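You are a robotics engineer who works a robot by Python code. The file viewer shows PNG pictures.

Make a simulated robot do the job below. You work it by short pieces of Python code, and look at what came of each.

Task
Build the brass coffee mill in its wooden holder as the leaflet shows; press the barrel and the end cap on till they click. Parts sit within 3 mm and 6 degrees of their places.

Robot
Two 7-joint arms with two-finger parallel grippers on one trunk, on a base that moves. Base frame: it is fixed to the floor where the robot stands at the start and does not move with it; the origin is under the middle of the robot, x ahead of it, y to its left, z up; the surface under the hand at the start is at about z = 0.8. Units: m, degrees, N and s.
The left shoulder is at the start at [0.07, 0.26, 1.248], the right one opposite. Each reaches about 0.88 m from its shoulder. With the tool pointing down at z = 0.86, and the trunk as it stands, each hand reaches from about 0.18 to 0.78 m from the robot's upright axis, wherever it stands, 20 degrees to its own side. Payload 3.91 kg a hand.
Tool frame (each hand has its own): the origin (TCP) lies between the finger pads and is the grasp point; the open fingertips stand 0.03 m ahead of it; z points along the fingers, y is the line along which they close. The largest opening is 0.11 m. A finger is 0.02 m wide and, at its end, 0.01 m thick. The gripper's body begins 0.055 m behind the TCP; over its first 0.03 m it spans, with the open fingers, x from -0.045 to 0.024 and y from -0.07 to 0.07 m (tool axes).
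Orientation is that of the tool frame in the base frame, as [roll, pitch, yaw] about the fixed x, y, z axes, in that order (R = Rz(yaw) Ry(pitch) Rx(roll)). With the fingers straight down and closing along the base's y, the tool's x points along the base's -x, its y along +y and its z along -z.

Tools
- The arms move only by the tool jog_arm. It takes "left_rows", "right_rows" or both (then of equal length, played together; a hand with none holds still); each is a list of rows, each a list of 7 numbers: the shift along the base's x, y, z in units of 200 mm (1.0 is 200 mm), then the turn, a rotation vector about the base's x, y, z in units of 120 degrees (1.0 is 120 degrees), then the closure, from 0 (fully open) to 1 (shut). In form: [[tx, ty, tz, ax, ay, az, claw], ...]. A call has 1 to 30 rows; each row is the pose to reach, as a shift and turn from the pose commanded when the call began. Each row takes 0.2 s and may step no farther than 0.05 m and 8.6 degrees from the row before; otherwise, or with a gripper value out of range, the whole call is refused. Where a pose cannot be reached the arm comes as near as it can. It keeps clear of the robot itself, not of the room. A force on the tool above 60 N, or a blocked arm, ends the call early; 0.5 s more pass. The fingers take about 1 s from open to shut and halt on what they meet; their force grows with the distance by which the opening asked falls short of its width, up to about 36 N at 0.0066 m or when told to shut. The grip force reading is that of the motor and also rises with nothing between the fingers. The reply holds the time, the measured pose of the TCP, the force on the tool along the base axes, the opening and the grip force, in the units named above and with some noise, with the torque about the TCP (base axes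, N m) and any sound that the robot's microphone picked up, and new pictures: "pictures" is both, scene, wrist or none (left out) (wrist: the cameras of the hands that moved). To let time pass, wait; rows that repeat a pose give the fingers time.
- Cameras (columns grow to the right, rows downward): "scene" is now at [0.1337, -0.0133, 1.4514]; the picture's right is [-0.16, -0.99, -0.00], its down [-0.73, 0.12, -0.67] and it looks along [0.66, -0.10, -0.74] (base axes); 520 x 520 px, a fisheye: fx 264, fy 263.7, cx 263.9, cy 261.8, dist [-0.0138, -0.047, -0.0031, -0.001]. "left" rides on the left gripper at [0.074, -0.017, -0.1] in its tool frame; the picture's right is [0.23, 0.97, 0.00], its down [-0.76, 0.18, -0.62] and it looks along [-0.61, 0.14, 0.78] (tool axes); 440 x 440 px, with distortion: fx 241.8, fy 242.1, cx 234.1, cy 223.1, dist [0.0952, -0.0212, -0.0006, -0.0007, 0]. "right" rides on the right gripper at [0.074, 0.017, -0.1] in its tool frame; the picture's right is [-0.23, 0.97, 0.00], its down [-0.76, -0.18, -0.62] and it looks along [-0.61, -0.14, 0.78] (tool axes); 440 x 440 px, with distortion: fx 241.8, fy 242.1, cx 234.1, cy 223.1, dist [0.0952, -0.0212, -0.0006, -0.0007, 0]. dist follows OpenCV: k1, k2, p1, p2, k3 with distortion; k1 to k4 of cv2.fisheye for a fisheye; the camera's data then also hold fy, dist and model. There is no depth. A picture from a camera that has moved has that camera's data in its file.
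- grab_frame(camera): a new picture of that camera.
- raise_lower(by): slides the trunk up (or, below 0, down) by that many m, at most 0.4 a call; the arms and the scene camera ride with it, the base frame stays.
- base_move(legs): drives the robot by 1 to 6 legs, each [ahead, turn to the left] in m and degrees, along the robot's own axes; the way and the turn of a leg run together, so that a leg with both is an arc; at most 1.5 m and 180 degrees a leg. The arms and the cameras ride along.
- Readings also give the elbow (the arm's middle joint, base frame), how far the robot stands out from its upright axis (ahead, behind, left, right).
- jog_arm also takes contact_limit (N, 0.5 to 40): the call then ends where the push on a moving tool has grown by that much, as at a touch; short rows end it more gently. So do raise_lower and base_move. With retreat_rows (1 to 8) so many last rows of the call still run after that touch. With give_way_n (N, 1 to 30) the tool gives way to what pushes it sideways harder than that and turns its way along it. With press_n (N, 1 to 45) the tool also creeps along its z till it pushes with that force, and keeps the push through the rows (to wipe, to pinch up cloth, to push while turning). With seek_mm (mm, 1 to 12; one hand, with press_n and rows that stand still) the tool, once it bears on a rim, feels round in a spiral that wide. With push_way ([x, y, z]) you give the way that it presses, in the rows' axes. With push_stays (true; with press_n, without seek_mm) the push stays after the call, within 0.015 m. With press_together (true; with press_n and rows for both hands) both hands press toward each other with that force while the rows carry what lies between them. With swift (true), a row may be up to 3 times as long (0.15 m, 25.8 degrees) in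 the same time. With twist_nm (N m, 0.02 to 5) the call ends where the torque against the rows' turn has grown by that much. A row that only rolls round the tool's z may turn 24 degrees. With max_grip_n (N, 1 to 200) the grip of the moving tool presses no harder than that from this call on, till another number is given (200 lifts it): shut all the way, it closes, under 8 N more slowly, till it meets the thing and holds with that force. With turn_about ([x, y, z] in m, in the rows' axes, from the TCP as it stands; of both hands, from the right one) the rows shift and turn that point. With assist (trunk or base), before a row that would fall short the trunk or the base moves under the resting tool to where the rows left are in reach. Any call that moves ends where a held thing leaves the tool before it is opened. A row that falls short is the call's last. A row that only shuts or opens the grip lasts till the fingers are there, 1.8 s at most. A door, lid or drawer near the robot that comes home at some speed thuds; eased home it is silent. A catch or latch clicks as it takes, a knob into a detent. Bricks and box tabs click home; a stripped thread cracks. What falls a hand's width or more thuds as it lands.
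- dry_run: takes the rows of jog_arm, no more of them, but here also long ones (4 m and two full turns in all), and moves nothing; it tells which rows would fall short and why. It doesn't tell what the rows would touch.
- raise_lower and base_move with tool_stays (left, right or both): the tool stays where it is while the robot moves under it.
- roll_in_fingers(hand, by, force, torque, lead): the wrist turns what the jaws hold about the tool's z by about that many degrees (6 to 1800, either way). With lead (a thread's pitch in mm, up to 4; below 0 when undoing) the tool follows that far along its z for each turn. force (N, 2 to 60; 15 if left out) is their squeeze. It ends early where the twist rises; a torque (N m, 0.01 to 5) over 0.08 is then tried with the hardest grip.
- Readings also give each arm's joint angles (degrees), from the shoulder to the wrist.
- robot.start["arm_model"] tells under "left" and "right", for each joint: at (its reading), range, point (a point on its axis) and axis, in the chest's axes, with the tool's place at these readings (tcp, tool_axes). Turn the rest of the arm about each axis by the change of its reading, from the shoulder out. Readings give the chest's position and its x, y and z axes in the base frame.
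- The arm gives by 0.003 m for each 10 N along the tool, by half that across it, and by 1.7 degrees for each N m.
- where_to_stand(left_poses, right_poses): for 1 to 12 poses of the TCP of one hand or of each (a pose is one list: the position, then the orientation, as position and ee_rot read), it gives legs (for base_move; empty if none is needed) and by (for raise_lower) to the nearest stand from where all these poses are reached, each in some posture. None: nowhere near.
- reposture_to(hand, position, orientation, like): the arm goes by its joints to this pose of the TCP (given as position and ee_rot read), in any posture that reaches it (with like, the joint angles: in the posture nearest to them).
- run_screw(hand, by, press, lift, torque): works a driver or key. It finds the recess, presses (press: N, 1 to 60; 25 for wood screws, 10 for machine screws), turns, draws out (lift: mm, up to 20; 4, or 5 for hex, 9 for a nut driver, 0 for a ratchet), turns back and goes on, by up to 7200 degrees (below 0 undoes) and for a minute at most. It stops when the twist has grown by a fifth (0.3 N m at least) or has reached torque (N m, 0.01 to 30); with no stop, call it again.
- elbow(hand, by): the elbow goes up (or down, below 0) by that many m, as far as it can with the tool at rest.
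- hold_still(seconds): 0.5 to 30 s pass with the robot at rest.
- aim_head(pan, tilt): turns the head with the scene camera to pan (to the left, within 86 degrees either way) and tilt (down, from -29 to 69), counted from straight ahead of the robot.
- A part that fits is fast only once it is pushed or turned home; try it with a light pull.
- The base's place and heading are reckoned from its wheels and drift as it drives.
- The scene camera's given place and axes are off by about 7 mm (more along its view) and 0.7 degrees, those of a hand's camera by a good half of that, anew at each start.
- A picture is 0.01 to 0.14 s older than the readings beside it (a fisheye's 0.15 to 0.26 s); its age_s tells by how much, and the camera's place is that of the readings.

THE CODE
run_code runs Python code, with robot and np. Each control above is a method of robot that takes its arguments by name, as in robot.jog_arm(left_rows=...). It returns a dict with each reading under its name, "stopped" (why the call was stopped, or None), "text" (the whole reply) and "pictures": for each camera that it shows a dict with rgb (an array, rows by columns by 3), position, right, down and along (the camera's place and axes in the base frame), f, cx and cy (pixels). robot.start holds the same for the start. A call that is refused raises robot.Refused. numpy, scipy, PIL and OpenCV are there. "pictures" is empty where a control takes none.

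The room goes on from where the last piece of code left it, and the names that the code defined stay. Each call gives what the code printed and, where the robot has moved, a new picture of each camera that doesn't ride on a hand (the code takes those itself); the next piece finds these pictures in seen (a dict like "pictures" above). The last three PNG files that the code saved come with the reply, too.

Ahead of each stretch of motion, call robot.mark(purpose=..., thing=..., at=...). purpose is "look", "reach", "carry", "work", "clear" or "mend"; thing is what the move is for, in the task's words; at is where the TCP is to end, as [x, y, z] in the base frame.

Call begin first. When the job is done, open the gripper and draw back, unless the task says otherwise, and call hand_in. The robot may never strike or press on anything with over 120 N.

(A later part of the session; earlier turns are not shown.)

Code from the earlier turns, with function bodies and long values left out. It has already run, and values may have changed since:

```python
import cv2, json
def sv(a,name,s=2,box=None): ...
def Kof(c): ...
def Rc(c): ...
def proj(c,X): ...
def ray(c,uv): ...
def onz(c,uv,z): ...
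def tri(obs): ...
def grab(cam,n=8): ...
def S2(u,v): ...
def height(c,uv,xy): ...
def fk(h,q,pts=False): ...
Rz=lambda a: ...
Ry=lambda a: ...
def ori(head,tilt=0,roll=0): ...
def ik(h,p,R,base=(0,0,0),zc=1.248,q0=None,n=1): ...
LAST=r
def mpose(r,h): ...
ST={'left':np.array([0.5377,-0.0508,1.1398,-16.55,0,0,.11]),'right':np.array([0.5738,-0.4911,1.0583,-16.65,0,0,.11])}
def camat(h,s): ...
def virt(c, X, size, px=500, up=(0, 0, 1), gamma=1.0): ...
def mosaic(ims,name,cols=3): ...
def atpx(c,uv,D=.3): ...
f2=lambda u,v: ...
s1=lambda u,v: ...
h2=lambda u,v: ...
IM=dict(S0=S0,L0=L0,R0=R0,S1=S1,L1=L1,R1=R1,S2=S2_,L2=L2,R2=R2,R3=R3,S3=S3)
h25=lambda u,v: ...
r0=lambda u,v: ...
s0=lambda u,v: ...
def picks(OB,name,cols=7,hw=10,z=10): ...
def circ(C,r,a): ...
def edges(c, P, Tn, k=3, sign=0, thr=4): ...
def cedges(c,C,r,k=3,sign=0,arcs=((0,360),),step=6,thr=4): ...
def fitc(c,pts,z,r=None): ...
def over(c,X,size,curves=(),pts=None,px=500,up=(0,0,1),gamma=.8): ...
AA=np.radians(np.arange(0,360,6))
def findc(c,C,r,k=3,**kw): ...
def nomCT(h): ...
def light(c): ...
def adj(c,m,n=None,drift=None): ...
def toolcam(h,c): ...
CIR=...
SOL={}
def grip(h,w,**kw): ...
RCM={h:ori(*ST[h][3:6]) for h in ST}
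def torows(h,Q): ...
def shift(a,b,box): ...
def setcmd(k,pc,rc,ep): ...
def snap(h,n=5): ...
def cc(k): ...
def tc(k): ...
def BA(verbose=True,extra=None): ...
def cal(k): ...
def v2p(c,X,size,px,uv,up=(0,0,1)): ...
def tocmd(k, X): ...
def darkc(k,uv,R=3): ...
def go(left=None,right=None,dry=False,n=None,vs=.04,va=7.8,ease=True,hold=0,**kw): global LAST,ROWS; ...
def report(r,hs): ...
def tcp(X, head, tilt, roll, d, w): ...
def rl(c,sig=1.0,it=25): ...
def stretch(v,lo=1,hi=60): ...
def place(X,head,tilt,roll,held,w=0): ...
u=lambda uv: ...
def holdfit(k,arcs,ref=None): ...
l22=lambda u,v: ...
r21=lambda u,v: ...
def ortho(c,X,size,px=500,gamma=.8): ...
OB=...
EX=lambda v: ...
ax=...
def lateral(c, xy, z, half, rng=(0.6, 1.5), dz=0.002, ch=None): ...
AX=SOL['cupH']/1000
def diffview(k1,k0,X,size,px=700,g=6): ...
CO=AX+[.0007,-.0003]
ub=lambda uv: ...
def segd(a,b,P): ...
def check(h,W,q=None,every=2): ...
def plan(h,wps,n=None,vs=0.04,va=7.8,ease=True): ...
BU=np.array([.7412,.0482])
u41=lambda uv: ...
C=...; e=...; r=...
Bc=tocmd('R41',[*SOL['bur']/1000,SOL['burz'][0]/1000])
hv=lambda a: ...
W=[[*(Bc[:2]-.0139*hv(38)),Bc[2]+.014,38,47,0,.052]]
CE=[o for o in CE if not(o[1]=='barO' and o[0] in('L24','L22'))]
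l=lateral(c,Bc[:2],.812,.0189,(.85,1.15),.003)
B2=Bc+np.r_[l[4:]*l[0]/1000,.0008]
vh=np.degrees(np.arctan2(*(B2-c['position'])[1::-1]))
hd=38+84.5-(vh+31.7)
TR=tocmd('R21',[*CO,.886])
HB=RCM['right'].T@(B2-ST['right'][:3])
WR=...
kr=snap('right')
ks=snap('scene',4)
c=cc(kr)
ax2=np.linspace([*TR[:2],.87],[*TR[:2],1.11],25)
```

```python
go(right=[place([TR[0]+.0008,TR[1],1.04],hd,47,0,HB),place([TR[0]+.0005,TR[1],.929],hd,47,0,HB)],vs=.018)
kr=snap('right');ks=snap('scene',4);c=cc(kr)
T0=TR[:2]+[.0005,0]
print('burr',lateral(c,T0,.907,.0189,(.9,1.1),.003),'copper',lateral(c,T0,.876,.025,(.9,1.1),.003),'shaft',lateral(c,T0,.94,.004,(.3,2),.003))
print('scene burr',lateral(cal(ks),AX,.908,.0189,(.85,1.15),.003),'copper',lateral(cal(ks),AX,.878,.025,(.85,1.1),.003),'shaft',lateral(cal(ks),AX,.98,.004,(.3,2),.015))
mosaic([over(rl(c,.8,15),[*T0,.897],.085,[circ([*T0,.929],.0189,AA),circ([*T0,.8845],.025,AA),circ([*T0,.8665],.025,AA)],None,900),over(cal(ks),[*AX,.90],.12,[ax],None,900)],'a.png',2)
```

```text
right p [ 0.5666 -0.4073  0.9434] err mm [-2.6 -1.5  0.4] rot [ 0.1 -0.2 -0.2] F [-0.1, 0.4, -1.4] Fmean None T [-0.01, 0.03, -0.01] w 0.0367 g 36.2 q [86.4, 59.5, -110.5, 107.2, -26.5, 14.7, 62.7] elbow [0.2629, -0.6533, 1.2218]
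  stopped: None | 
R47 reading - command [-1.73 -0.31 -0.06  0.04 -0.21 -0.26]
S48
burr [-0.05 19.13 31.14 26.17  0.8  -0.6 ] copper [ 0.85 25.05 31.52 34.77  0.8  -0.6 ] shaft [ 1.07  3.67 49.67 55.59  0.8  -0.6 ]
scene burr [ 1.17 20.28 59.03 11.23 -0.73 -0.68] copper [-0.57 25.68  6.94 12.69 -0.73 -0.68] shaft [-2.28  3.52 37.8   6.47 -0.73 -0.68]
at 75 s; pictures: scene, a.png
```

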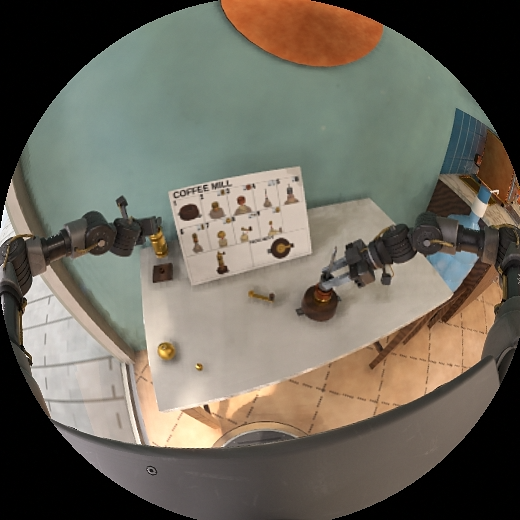

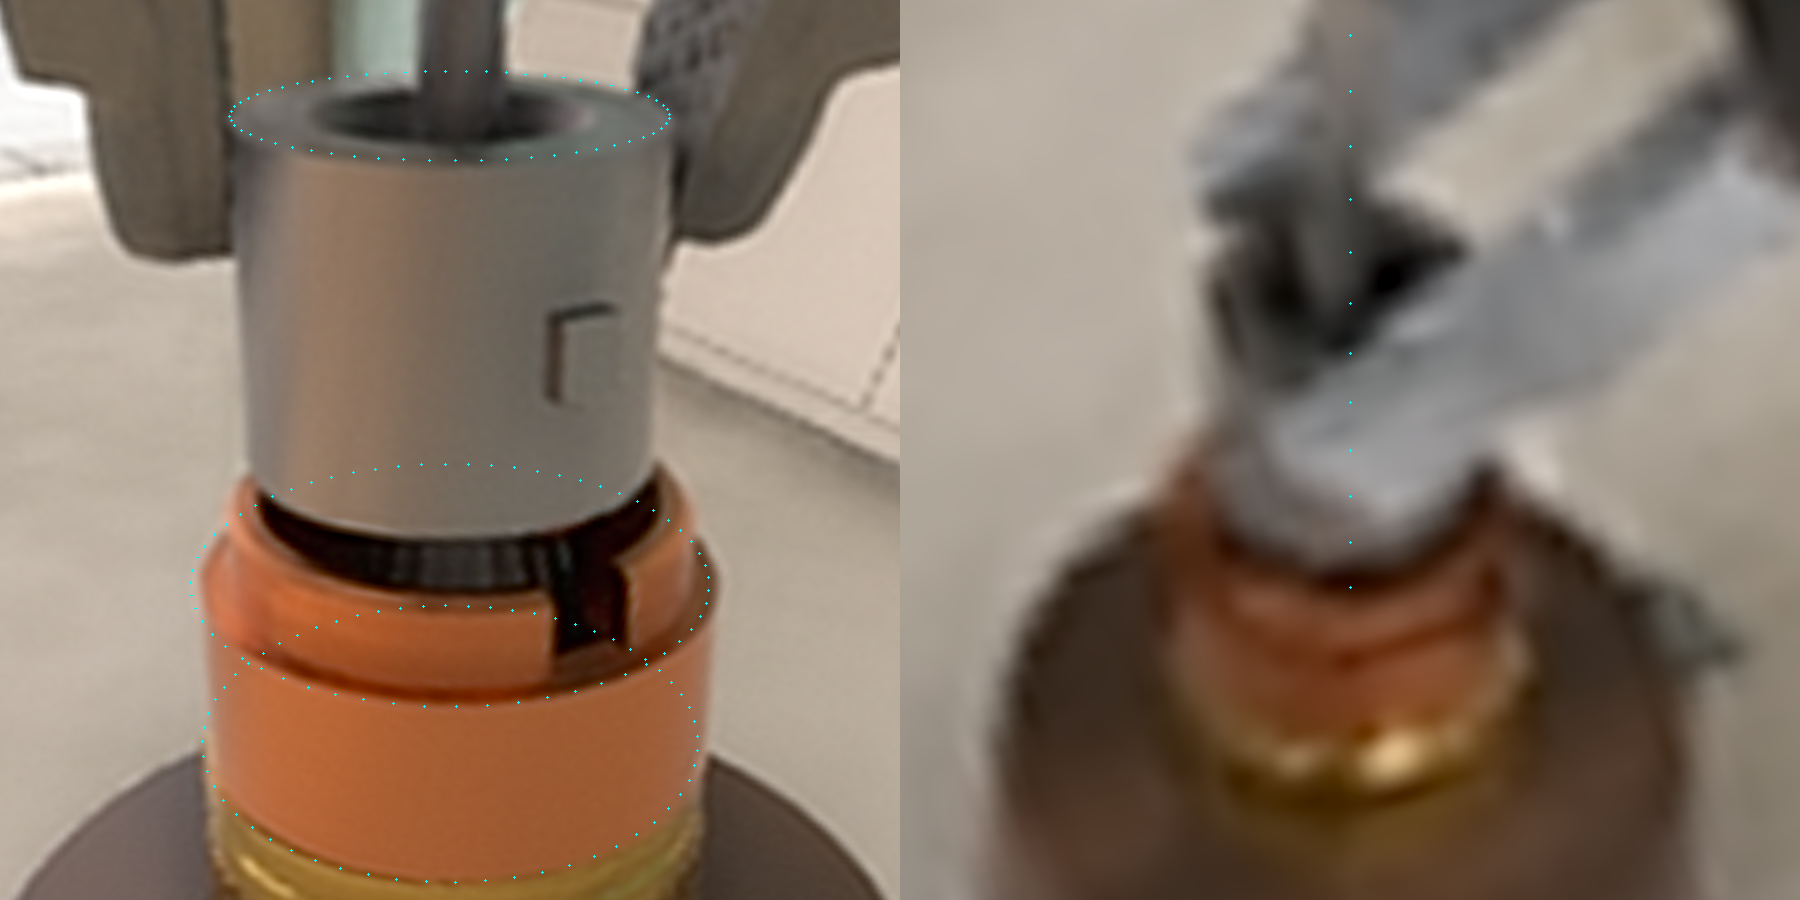

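```python
T1=T0+[.0011,-.0001]
go(right=[place([*T1,.926],hd,47,0,HB),place([*T1,.902],hd,47,0,HB)],vs=.003,contact_limit=5)
print('burr top at',ST['right'][:3]+RCM['right']@HB)
kr=snap('right');c=cc(kr)
print('burr',lateral(c,T0,.894,.0189,(.9,1.1),.001),'copper',lateral(c,T0,.876,.025,(.9,1.1),.003),'shaft',lateral(c,T0,.92,.004,(.3,2),.003))
mosaic([over(rl(c,.8,15),[*T0,.89],.085,[],None,900)],'a.png',1)
```

```text
right p [ 0.5694 -0.4077  0.92  ] err mm [-0.9 -1.8  0. ] rot [ 0.1 -0.1 -0.1] F [-0.8, 0.2, 0.9] Fmean None T [0.02, 0.04, 0.02] w 0.0365 g 36.3 q [83.2, 58.3, -110.5, 104.8, -24.6, 14.7, 60.8] elbow [0.2685, -0.6478, 1.2078]
  stopped: stopped in row 12 (right hand): the force on the tool changed by as much as was asked; the commanded pose now lies on the row's line, as far along as the tool got | 
burr top at [ 0.5775 -0.394   0.906 ]
R49 reading - command [-0.99 -0.37  1.35  0.15 -0.05 -0.25]
burr [ 1.12 19.65 29.03 16.31  0.8  -0.6 ] copper [ 0.78 25.23 33.1  27.27  0.8  -0.6 ] shaft [ 0.97  3.67 32.35 48.57  0.8  -0.6 ]
at 78 s; pictures: scene, a.png
```

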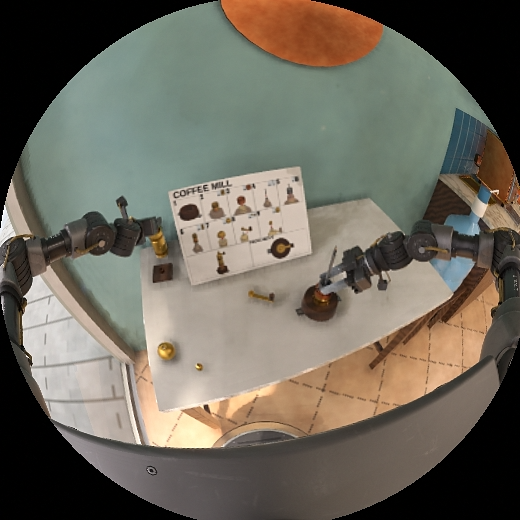

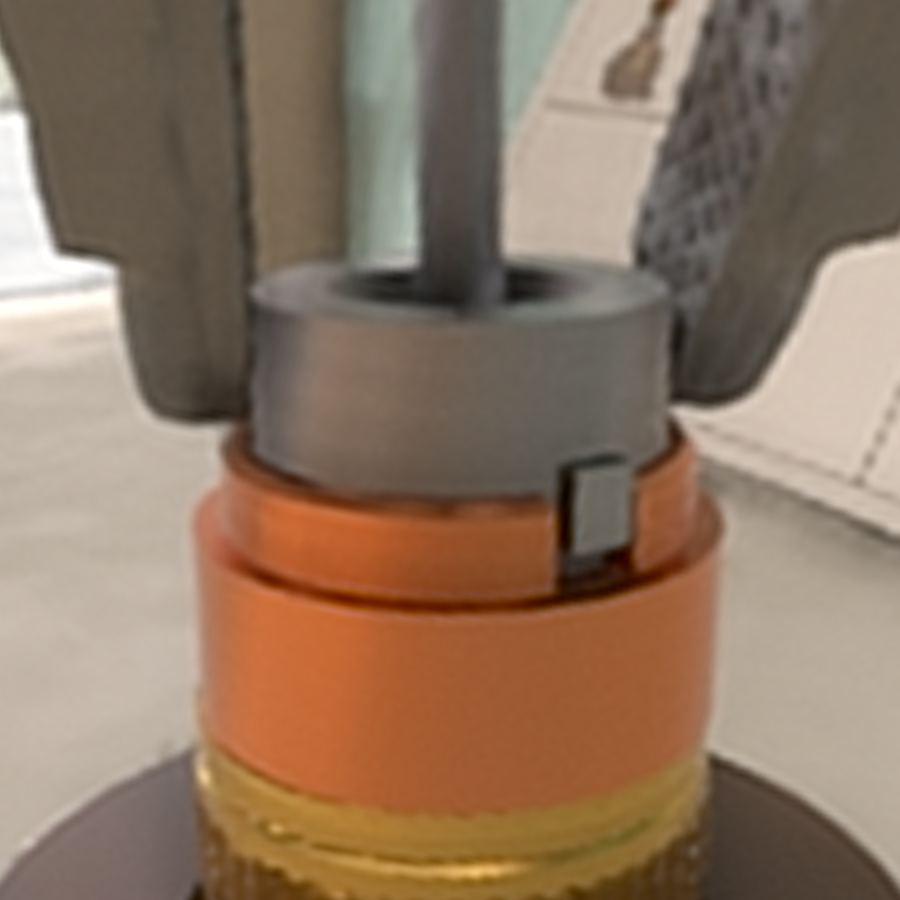

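```python
def oncyl(c,uv,xy,r,far=False):
    d=ray(c,uv);o=c['position'][:2]-np.array(xy);a=d[:2]@d[:2];b=o@d[:2];q=b*b-a*(o@o-r*r)
    t=(-b+(1 if far else -1)*np.sqrt(q))/a;return c['position']+t*d
xy=[.6692,-.0361]
c16=cc('R16');c17=cc('R17')
for n,c_,X,sz,px,pts in(('R16',c16,[.669,-.038,.815],.07,750,dict(outer_ledge=((362,548),.025,0),top_far=((362,70),.0205,1),inner_wallfoot=((362,226),.0192,1),inner_edge=((362,238),.0172,1))),('R17',c17,[.6692,-.0361,.818],.08,1000,dict(outer_ledge=((500,703),.025,0),top_far=((500,192),.0205,1),inner_wallfoot=((500,388),.0192,1),inner_edge=((500,402),.0172,1)))):
    for m,(uv,r,far) in pts.items():print(n,m,oncyl(c_,v2p(c_,X,sz,px,uv),xy,r,far)[2].round(4))
c_=cc('R49');xy=T0+.0008*np.array([.8,-.6])
for m,uv,r in(('outer ledge',(460,612),.025),('ring top',(460,510),.021),('burr top',(460,323),.01885),('lug top',(598,470),.021),('lug bottom',(598,550),.021),('cup rim',(460,817),.025)):print(m,oncyl(c_,v2p(c_,[*T0,.89],.085,900,uv),xy,r)[2].round(4))
c_=cc('R47')
for m,uv,r in(('burr top',(450,162),.01885),('burr bottom',(450,540),.01885),('lug top',(590,318),.021),('lug bottom',(590,400),.021)):print(m,oncyl(c_,v2p(c_,[*T0,.897],.085,900,uv),T0,r)[2].round(4))
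```

```text
R16 outer_ledge 0.8245
R16 top_far 0.833
R16 inner_wallfoot 0.8118
R16 inner_edge 0.8124
R17 outer_ledge 0.8242
R17 top_far 0.8329
R17 inner_wallfoot 0.8123
R17 inner_edge 0.8124
outer ledge 0.8843
ring top 0.8915
burr top 0.9065
lug top 0.8938
lug bottom 0.8866
cup rim 0.8656
burr top 0.9289
burr bottom 0.8969
lug top 0.9161
lug bottom 0.909
at 78 s; pictures: none, as the robot has not moved
```

```python
robot.mark(purpose='clear',thing='grey ring burr',at=[.52,-.49,.96])
grip('right',.056)
kr=snap('right');c=cc(kr)
mosaic([over(rl(c,.8,15),[*T0,.89],.085,[],None,900)],'a.png',1)
```

```text
right p [ 0.5697 -0.4079  0.9198] err mm [-0.6 -2.  -0.2] rot [ 0.1 -0.1 -0.1] F [0.1, 0.8, -0.3] Fmean [-0.17, 0.14, 0.35] T [0.01, -0.01, 0.03] w 0.0556 g 0.1 q [83.2, 58.3, -110.5, 104.8, -24.6, 14.7, 60.8] elbow [0.2685, -0.6478, 1.2078]
  stopped: None | 
R50 reading - command [-0.78 -0.57  1.14  0.15 -0.05 -0.26]
at 79 s; pictures: scene, a.png
```

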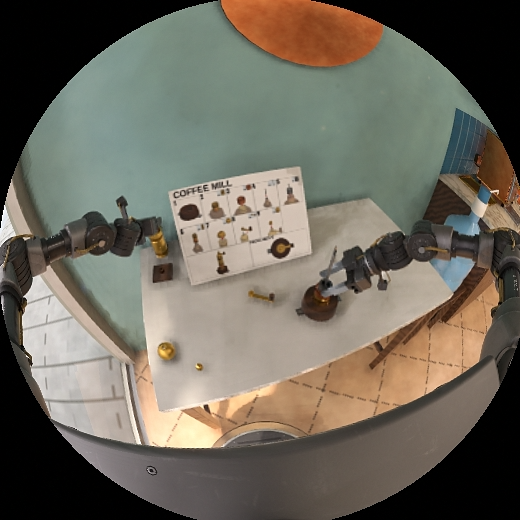

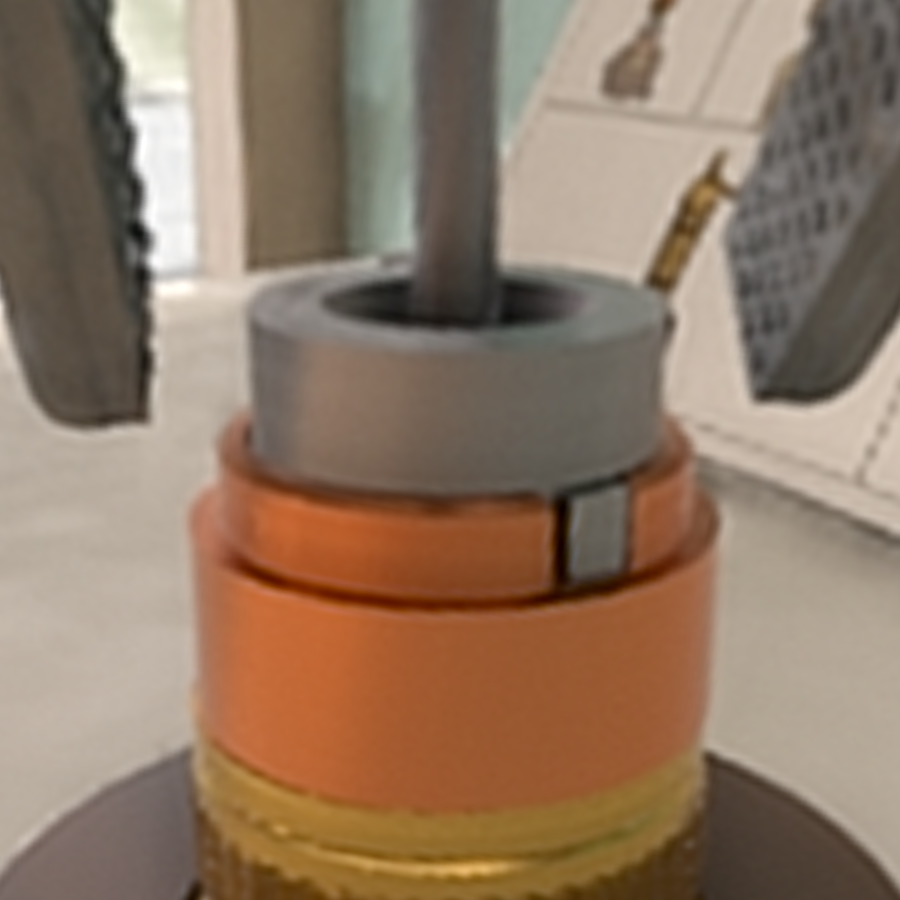

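```python
BR=tocmd('L40',[*SOL['bar']/1000,.868]);print(BR)
RS2=[*(T1-.105*hv(57)),.955,60,45,0,.056]
WL=[tcp(BR+[0,0,.012],-15,60,-180,.055,.078),tcp(BR,-15,60,-180,.012,.072)]
robot.mark(purpose='reach',thing='barrel',at=WL[-1][:3])
if go(left=WL,right=[RS2],dry=True,vs=.018):
    go(left=WL,right=[RS2],vs=.018)
    kr=snap('right');kl=snap('left');c=cc(kl);kR0=kr
    C,r,e,p=findc(c,[*BR[:2],.9085],.0224,3,sign=1,step=5);print(C,r,e)
    mosaic([over(rl(cc(kr),.8,15),[*T1,.89],.085,[],None,800),over(c,[*BR[:2],.89],.1,[circ([*BR[:2],.9085],.0224,AA)],p,800)],'a.png',2)
```

```text
[ 1.0042 -0.0094  0.8674]
10 rows every row is in reach
left p [ 0.9928 -0.0053  0.8723] err mm [-1.4  1.4 -1.1] rot [-0.1  0.3 -0.2] F [-0.2, -1.0, 0.4] Fmean None T [-0.04, 0.0, -0.05] w 0.0731 g 0.1 q [75.4, 22.7, -115.3, 57.7, -6.2, -31.5, -62.8] elbow [0.6578, 0.2239, 1.1406]
right p [ 0.5193 -0.485   0.9563] err mm [-1.  -2.9  1.3] rot [ 0.3  0.1 -0.5] F [1.0, -0.3, 0.2] Fmean None T [0.0, -0.01, 0.0] w 0.0556 g 0.1 q [89.5, 69.7, -110.0, 105.5, -34.9, 23.5, 54.7] elbow [0.1938, -0.6677, 1.2375]
  stopped: None | 
R51 reading - command [-0.58 -0.69  1.74  0.2   0.06 -0.33]
L52 reading - command [-0.41  0.11 -1.06 -0.19  0.3  -0.32]
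[ 1.0043 -0.0099  0.9085] 0.02325829537163079 0.042679579988588734
at 81 s; pictures: scene, a.png
```

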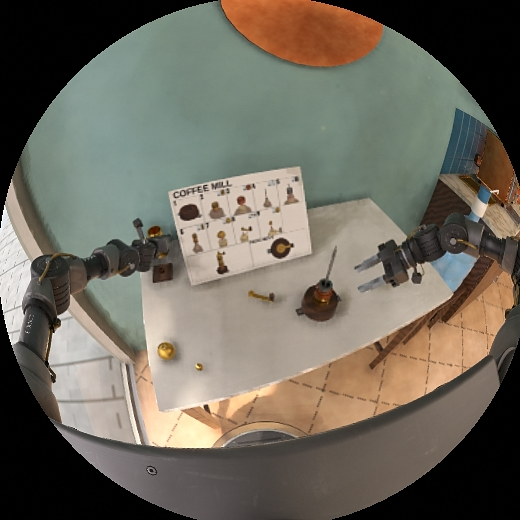

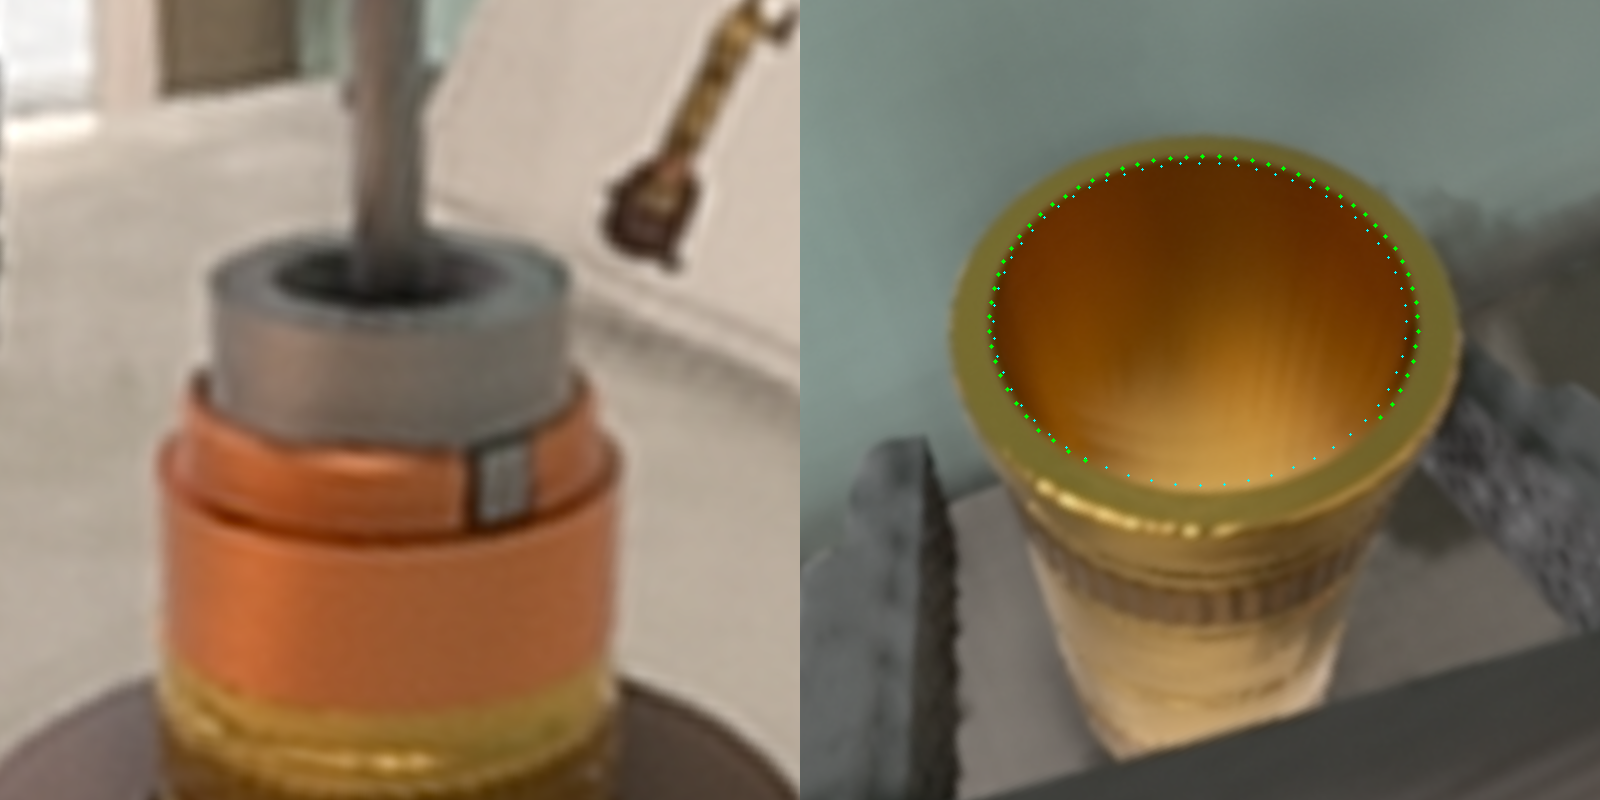

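```python
grip('left',0.0)
kl=snap('left');c=cc(kl)
C,r,e,p=findc(c,[*BR[:2],.910],.0228,3,sign=1,step=5);print(C,r,e)
HBa=RCM['left'].T@(np.r_[C[:2],.80]-ST['left'][:3]);HBt=RCM['left'].T@(C-ST['left'][:3]);print(HBa,HBt)
TL=CO-np.array([-.0008,.0008]);hb=-78
WL=[place([C[0]-.008,C[1]+.003,.85],-15,60,-180,HBa),place([.86,.005,.96],-24,60,-180,HBa),place([.70,-.17,1.065],-52,60,-180,HBa),place([*TL,1.066],hb,60,-180,HBa)]
if abs(LAST['left_gripper_width']-.049)<.003 and go(left=WL,dry=True,vs=.032):
    robot.mark(purpose='carry',thing='barrel',at=place([*TL,.885],hb,60,-180,HBa)[:3])
    go(left=WL,vs=.032)
    kl=snap('left');ks=snap('scene',4)
    print(findc(cc(kl),ST['left'][:3]+RCM['left']@HBt,.0228,3,sign=1,step=5)[:3],ST['left'][:3]+RCM['left']@HBt)
    print('scene barrel',lateral(cal(ks),AX,1.095,.025,(.85,1.15),.006),'shaft',lateral(cal(ks),AX,.99,.004,(.3,2),.015))
    mosaic([over(cal(ks),[*AX,1.04],.32,[ax],None,800),cv2.resize(IM[kl]['rgb'],(800,800),interpolation=cv2.INTER_CUBIC)],'a.png',2)
```

```text
left p [ 0.9932 -0.0052  0.8725] err mm [-1.   1.5 -0.9] rot [-0.1  0.2 -0.3] F [0.4, 0.4, 0.2] Fmean [0.03, 0.36, 0.0] T [-0.02, -0.07, -0.04] w 0.0488 g 35.6 q [75.4, 22.7, -115.3, 57.5, -6.2, -31.4, -62.8] elbow [0.6578, 0.2239, 1.1406]
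  stopped: None | 
L53 reading - command [-0.04  0.25 -0.94 -0.18  0.27 -0.29]
[ 1.0028 -0.0094  0.91  ] 0.022751053247139594 0.040429257676243
[-0.0591  0.0003  0.0445] [ 0.0362  0.0003 -0.0105]
25 rows every row is in reach
left p [ 0.5751 -0.3857  1.1399] err mm [0.1 2.1 0.5] rot [-0.2  0.3 -0.4] F [0.2, -0.2, -2.9] Fmean None T [0.06, 0.02, 0.0] w 0.0488 g 35.7 q [101.8, -3.2, -97.9, 97.3, -31.1, -26.0, -58.4] elbow [0.6313, 0.0526, 1.318]
  stopped: None | 
L54 reading - command [-0.32  1.95  1.25 -0.14  0.37 -0.41]
S55
(array([ 0.5766, -0.3965,  1.176 ]), np.float64(0.022719755650652325), np.float64(0.052890942132451796)) [ 0.5766 -0.3966  1.176 ]
scene barrel [-0.9  24.08  4.05 66.14 -0.73 -0.68] shaft [-1.48  3.72 60.84 61.68 -0.73 -0.68]
at 88 s; pictures: scene, a.png
```

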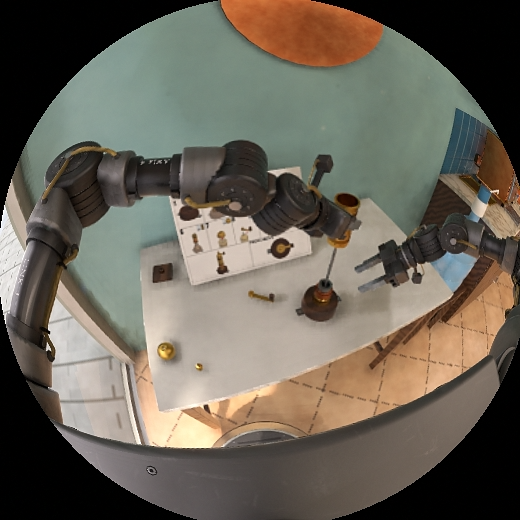

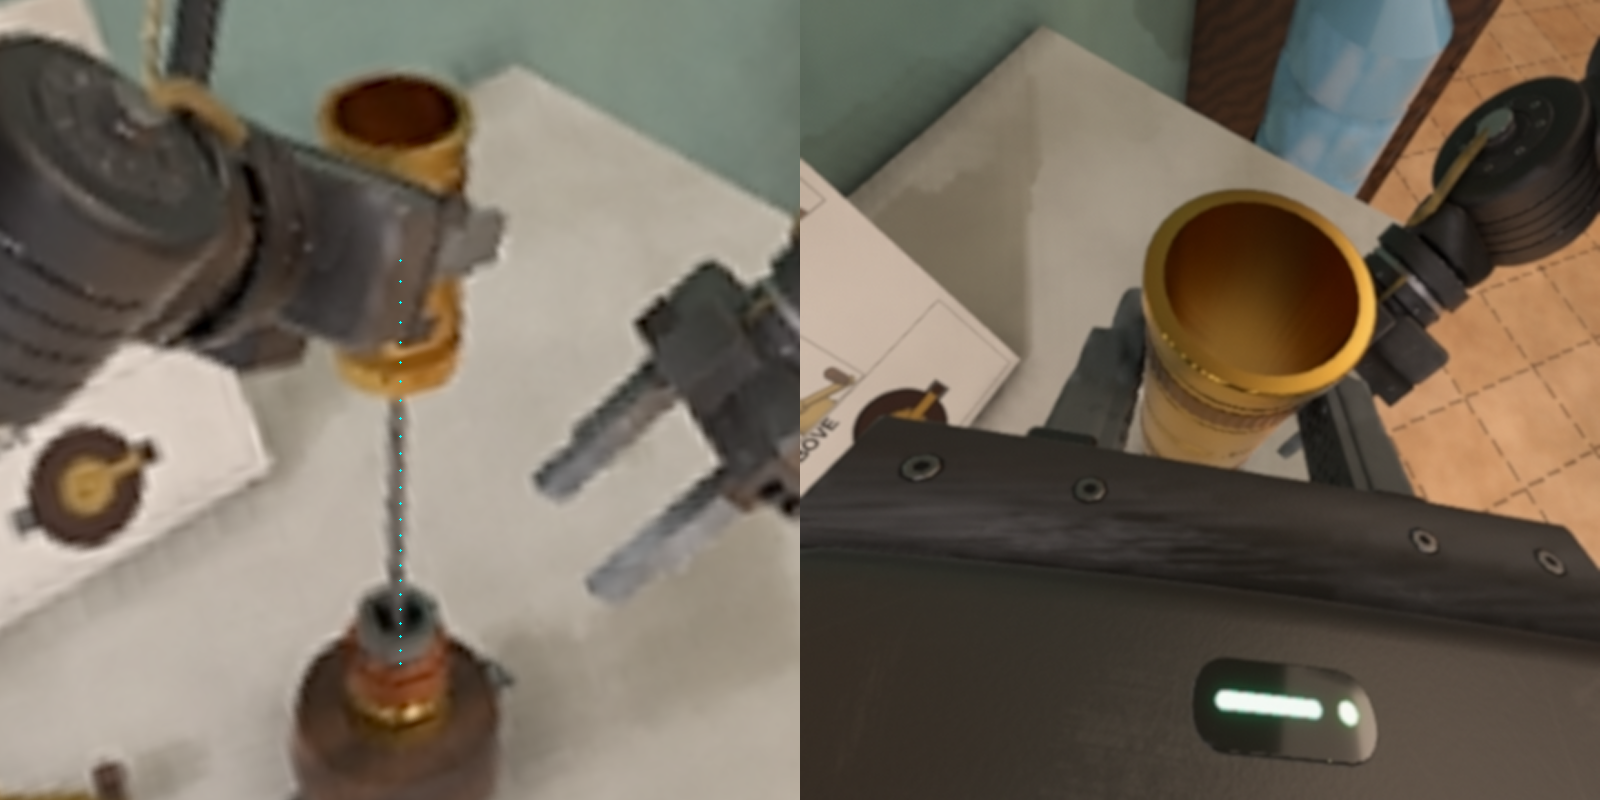

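```python
TL=TL+[0,-.0005]
go(left=[place([*TL,.910],hb,60,-180,HBa)],vs=.018)
kl=snap('left');kr=snap('right');ks=snap('scene',4);c=cc(kr)
for n,z,half in(('copper',.876,.025),('barrel',.913,.025),('barrel',.93,.025),('barrel',.95,.025)):print('right',n,z,lateral(c,T1,z,half,(.88,1.14),.003))
for n,z,half in(('cup',.855,.025),('copper',.878,.025),('barrel',.92,.025),('barrel',.94,.025),('barrel',1.018,.027)):print('scene',n,z,lateral(cal(ks),AX,z,half,(.85,1.15),.004))
mosaic([over(rl(c,.8,15),[*T1,.915],.13,[circ([*T1,.910],.025,AA),circ([*T1,.8845],.025,AA)],None,800),over(cal(ks),[*AX,.93],.2,[ax],None,800),over(cc(kl),[*TL,.86],.16,[circ([*TL,.8365],.0503,AA),circ([*TL,.8845],.025,AA),circ([*TL,.91],.025,AA)],None,800)],'a.png',2)
```

```text
left p [ 0.5751 -0.3866  0.9838] err mm [0.1 1.7 0.4] rot [ 0.1  0.4 -0.4] F [-0.5, 0.9, -3.4] Fmean None T [0.02, 0.04, 0.0] w 0.0488 g 35.7 q [85.1, -4.4, -110.8, 91.5, -11.9, -31.8, -76.3] elbow [0.6287, 0.0432, 1.2028]
  stopped: None | 
L56 reading - command [ 0.06  1.74  0.47 -0.05  0.41 -0.46]
R57 reading - command [-0.53 -0.57  1.29  0.2   0.09 -0.31]
S58
right copper 0.876 [-0.85 24.7  38.56 40.06  0.81 -0.58]
right barrel 0.913 [-1.1  25.05 34.32 35.02  0.81 -0.58]
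right barrel 0.93 [-1.77 25.33 63.18 70.44  0.81 -0.58]
right barrel 0.95 [ 1.05 27.4  37.74 44.53  0.81 -0.58]
scene cup 0.855 [ 0.53 22.85 19.52 35.16 -0.73 -0.68]
scene copper 0.878 [-3.57 24.85  2.78 40.32 -0.73 -0.68]
scene barrel 0.92 [-3.37 25.35  5.73 42.19 -0.73 -0.68]
scene barrel 0.94 [-0.62 28.1   5.16 26.83 -0.73 -0.68]
scene barrel 1.018 [-2.79 25.78 59.69 68.97 -0.73 -0.68]
at 91 s; pictures: scene, a.png
```

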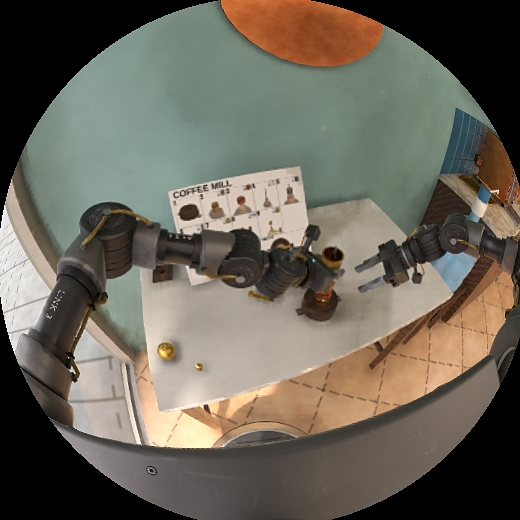

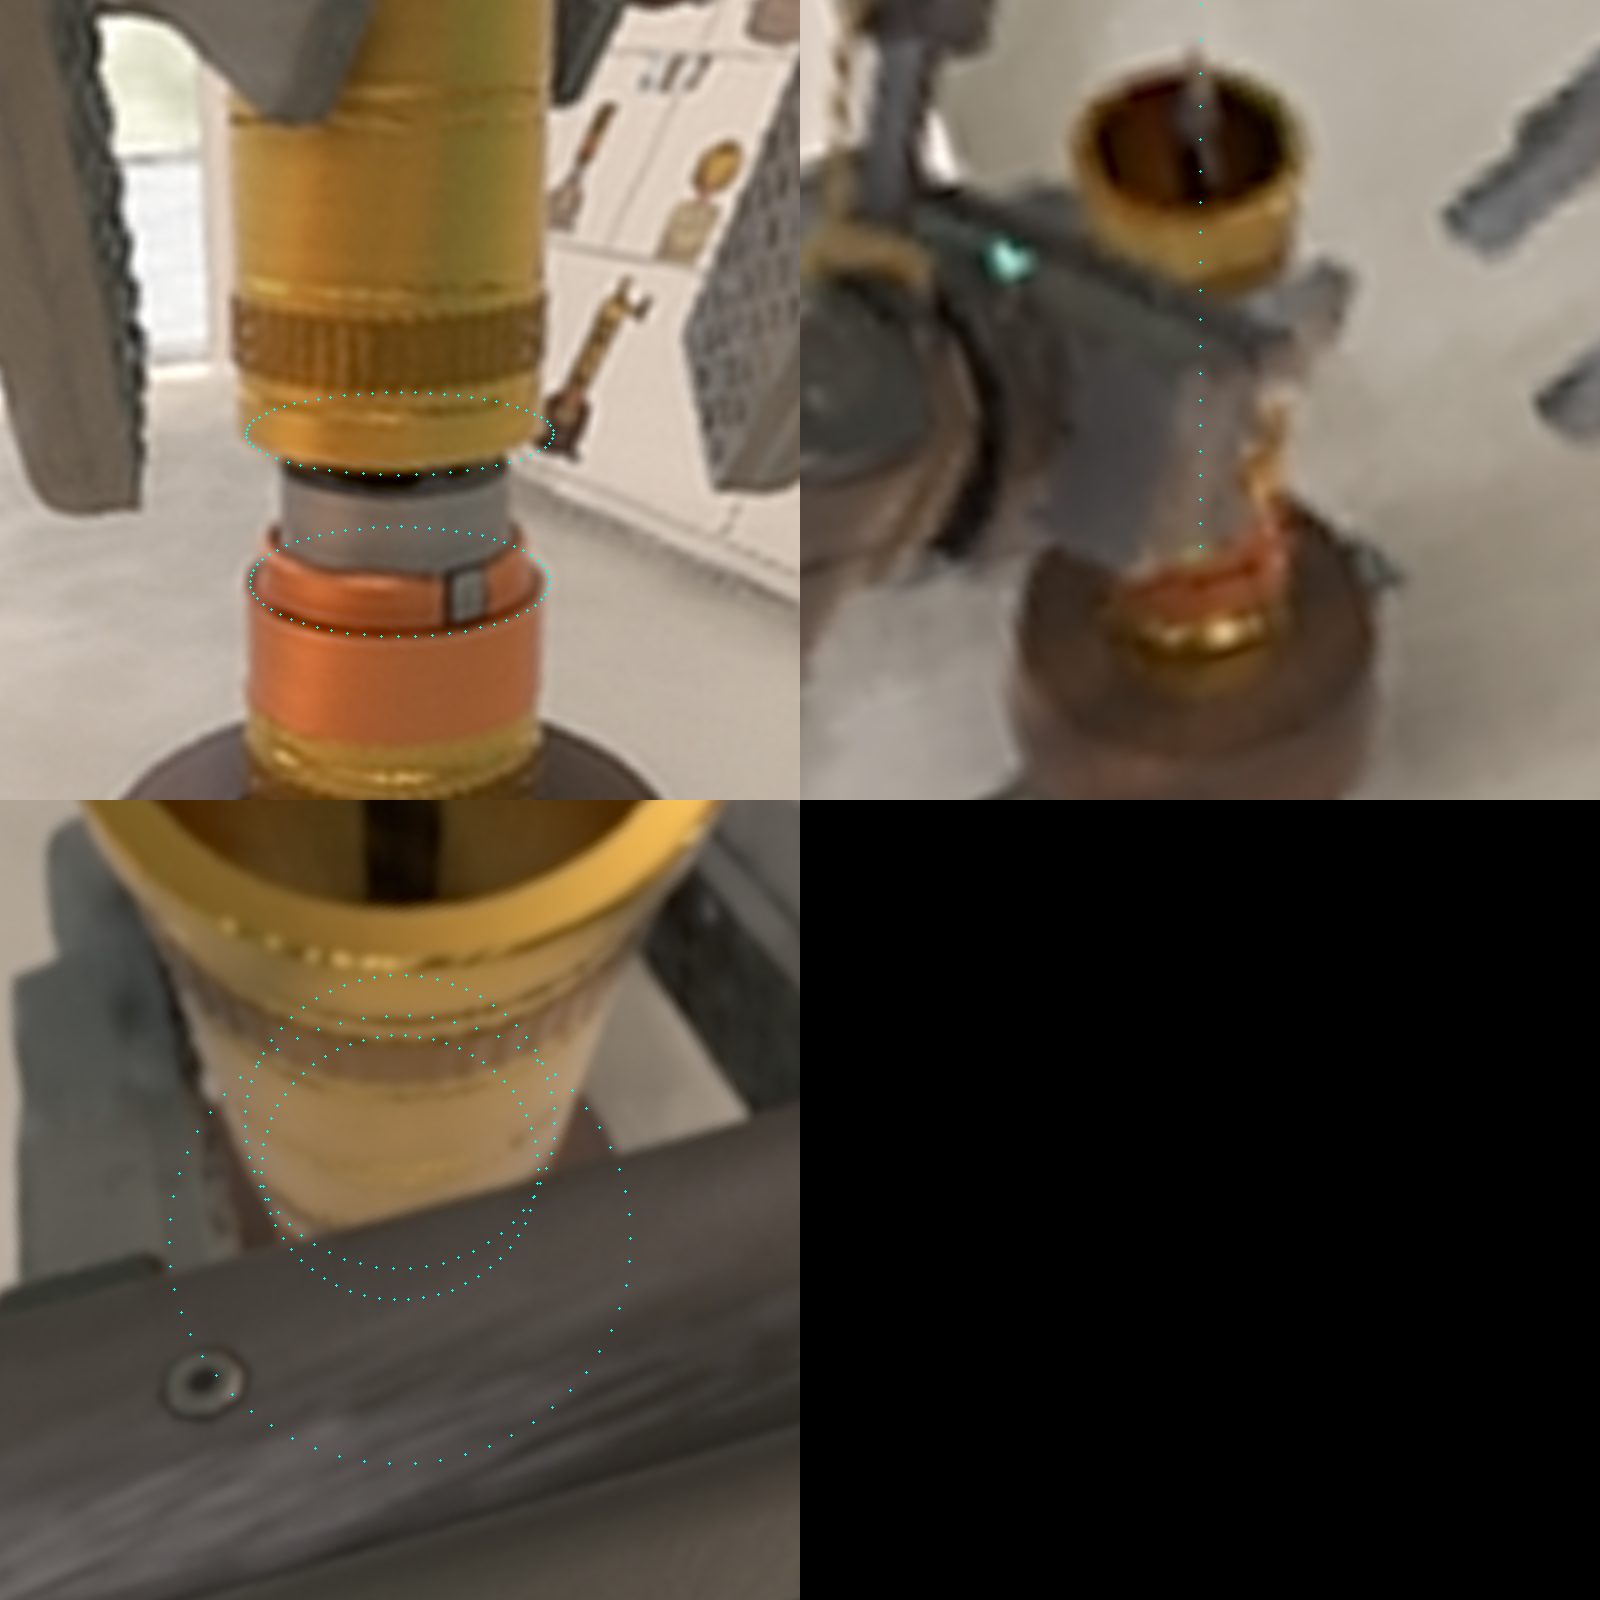

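```python
TL=TL+[.0002,-.0003];tb=59.5
go(left=[place([*TL,.90],hb,tb,-180,HBa),place([*TL,.882],hb,tb,-180,HBa)],vs=.003,contact_limit=7)
print('barrel foot at',ST['left'][:3]+RCM['left']@HBa)
kl=snap('left');kr=snap('right');ks=snap('scene',4);c=cc(kr)
for n,z,half in(('copper',.876,.025),('barrel',.892,.025),('barrel',.918,.025)):print('right',n,z,lateral(c,T1,z,half,(.88,1.14),.002))
print('scene top',lateral(cal(ks),AX,.995,.027,(.85,1.15),.003))
mosaic([over(rl(c,.8,15),[*T1,.905],.13,[],None,800),cv2.resize(IM[kl]['rgb'],(800,800),interpolation=cv2.INTER_CUBIC)],'a.png',2)
```

```text
left p [ 0.5739 -0.3862  0.9653] err mm [-1.5  3.   0. ] rot [-0.4  0.1 -0.4] F [-0.7, 1.6, -0.5] Fmean None T [-0.03, 0.01, -0.03] w 0.0488 g 35.6 q [83.1, -4.9, -112.1, 89.8, -9.7, -31.7, -78.4] elbow [0.6303, 0.0446, 1.1898]
  stopped: stopped in row 10 (left hand): the force on the tool changed by as much as was asked; the commanded pose now lies on the row's line, as far along as the tool got | 
barrel foot at [ 0.5768 -0.3974  0.8918]
L59 reading - command [ 0.28  1.3  -0.13 -0.46  0.01 -0.29]
R60 reading - command [-0.83 -0.16  1.48  0.18  0.07 -0.3 ]
S61
right copper 0.876 [-0.4  24.7  37.36 41.14  0.81 -0.58]
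right barrel 0.892 [-1.22 24.53 30.6  27.83  0.81 -0.58]
right barrel 0.918 [ 0.58 26.53 43.66 59.98  0.81 -0.58]
scene top [-2.24 25.23 71.66 67.17 -0.73 -0.68]
at 94 s; pictures: scene, a.png
```

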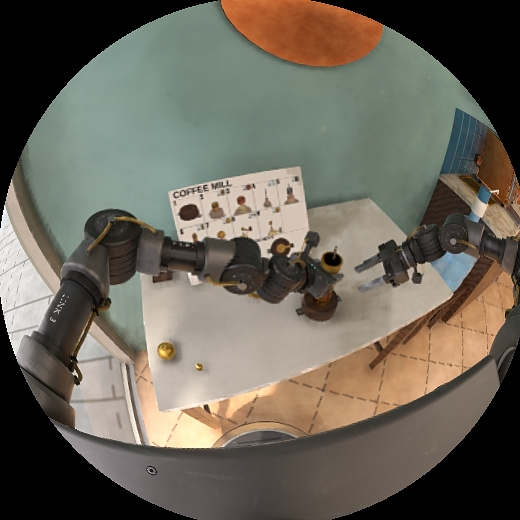

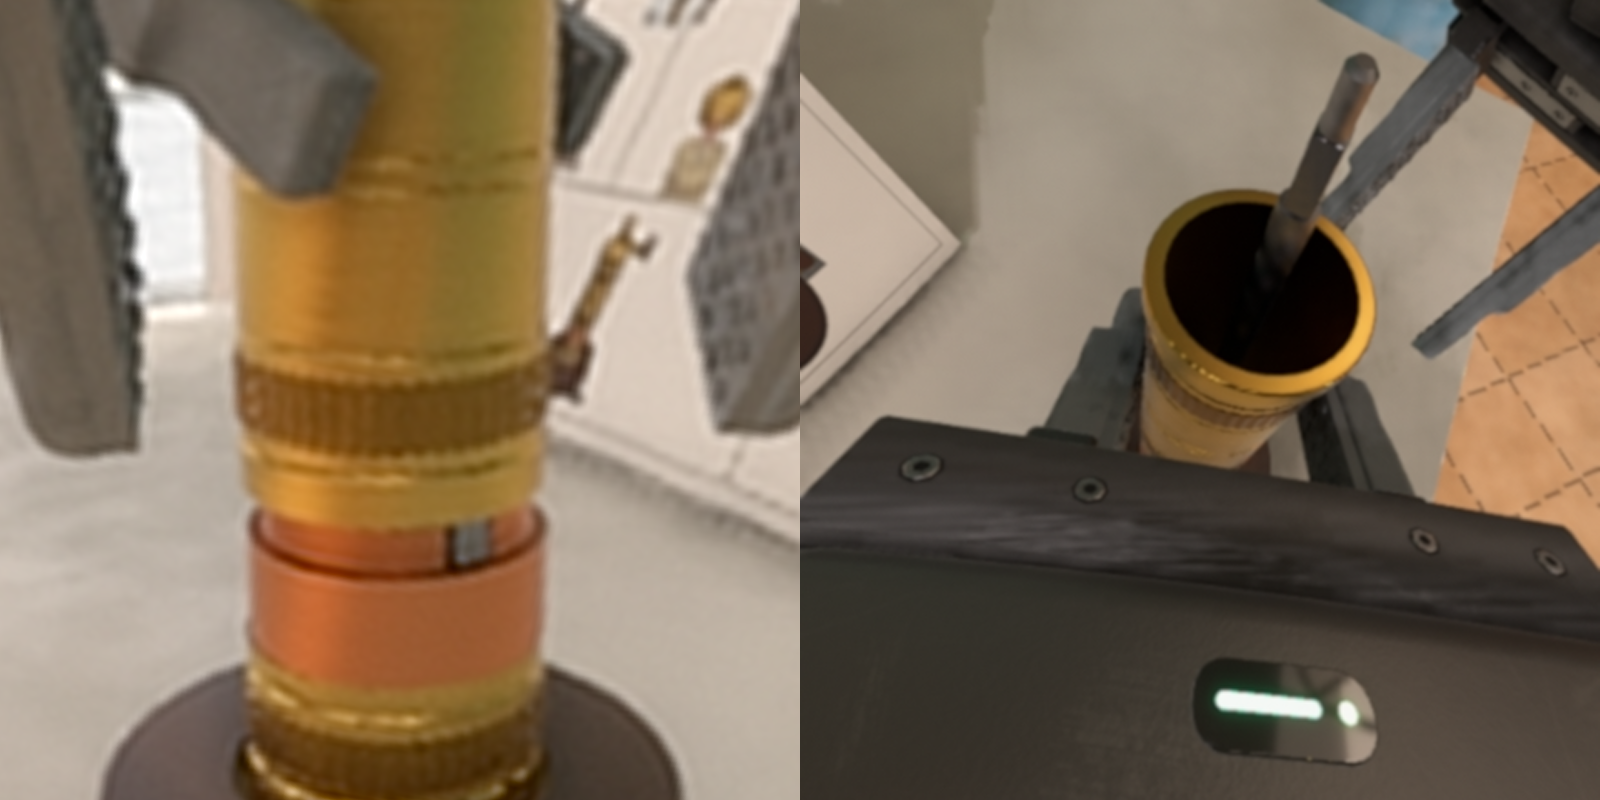

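```python
TL=TL+[-.0001,-.0013]
go(left=[place([*(TL+[0,.0008]),.8935],hb,tb,-180,HBa),place([*TL,.8932],hb,tb,-180,HBa),place([*TL,.882],hb,tb,-180,HBa)],vs=.0015,contact_limit=9)
print('barrel foot at',ST['left'][:3]+RCM['left']@HBa)
kl=snap('left');kr=snap('right');ks=snap('scene',4);c=cc(kr)
for n,z,half in(('copper',.876,.025),('barrel',.892,.025)):print('right',n,z,lateral(c,T1,z,half,(.88,1.14),.002))
print('scene top',lateral(cal(ks),AX,.995,.027,(.85,1.15),.003))
mosaic([over(rl(c,.8,15),[*T1,.905],.13,[],None,800),cv2.resize(IM[kl]['rgb'],(800,800),interpolation=cv2.INTER_CUBIC)],'a.png',2)
```

```text
left p [ 0.5752 -0.389   0.9607] err mm [-0.1  1.5  0. ] rot [ 0.2 -0.2 -0.4] F [-1.7, 0.7, -5.8] Fmean None T [0.04, -0.03, -0.01] w 0.0488 g 36.3 q [82.8, -5.4, -112.2, 89.0, -10.3, -31.6, -78.5] elbow [0.6265, 0.0411, 1.187]
  stopped: stopped in row 12 (left hand): the force on the tool changed by as much as was asked; the commanded pose now lies on the row's line, as far along as the tool got | 
barrel foot at [ 0.5767 -0.3987  0.8872]
L62 reading - command [-0.38  0.66 -0.4   0.26 -0.13 -0.34]
R63 reading - command [-0.53 -0.56  1.31  0.21  0.09 -0.3 ]
S64
right copper 0.876 [-0.92 24.68 37.11 40.2   0.81 -0.58]
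right barrel 0.892 [-0.72 24.28 31.52 28.97  0.81 -0.58]
scene top [ 0.11 25.63 78.03 76.5  -0.73 -0.68]
at 97 s; pictures: scene, a.png
```

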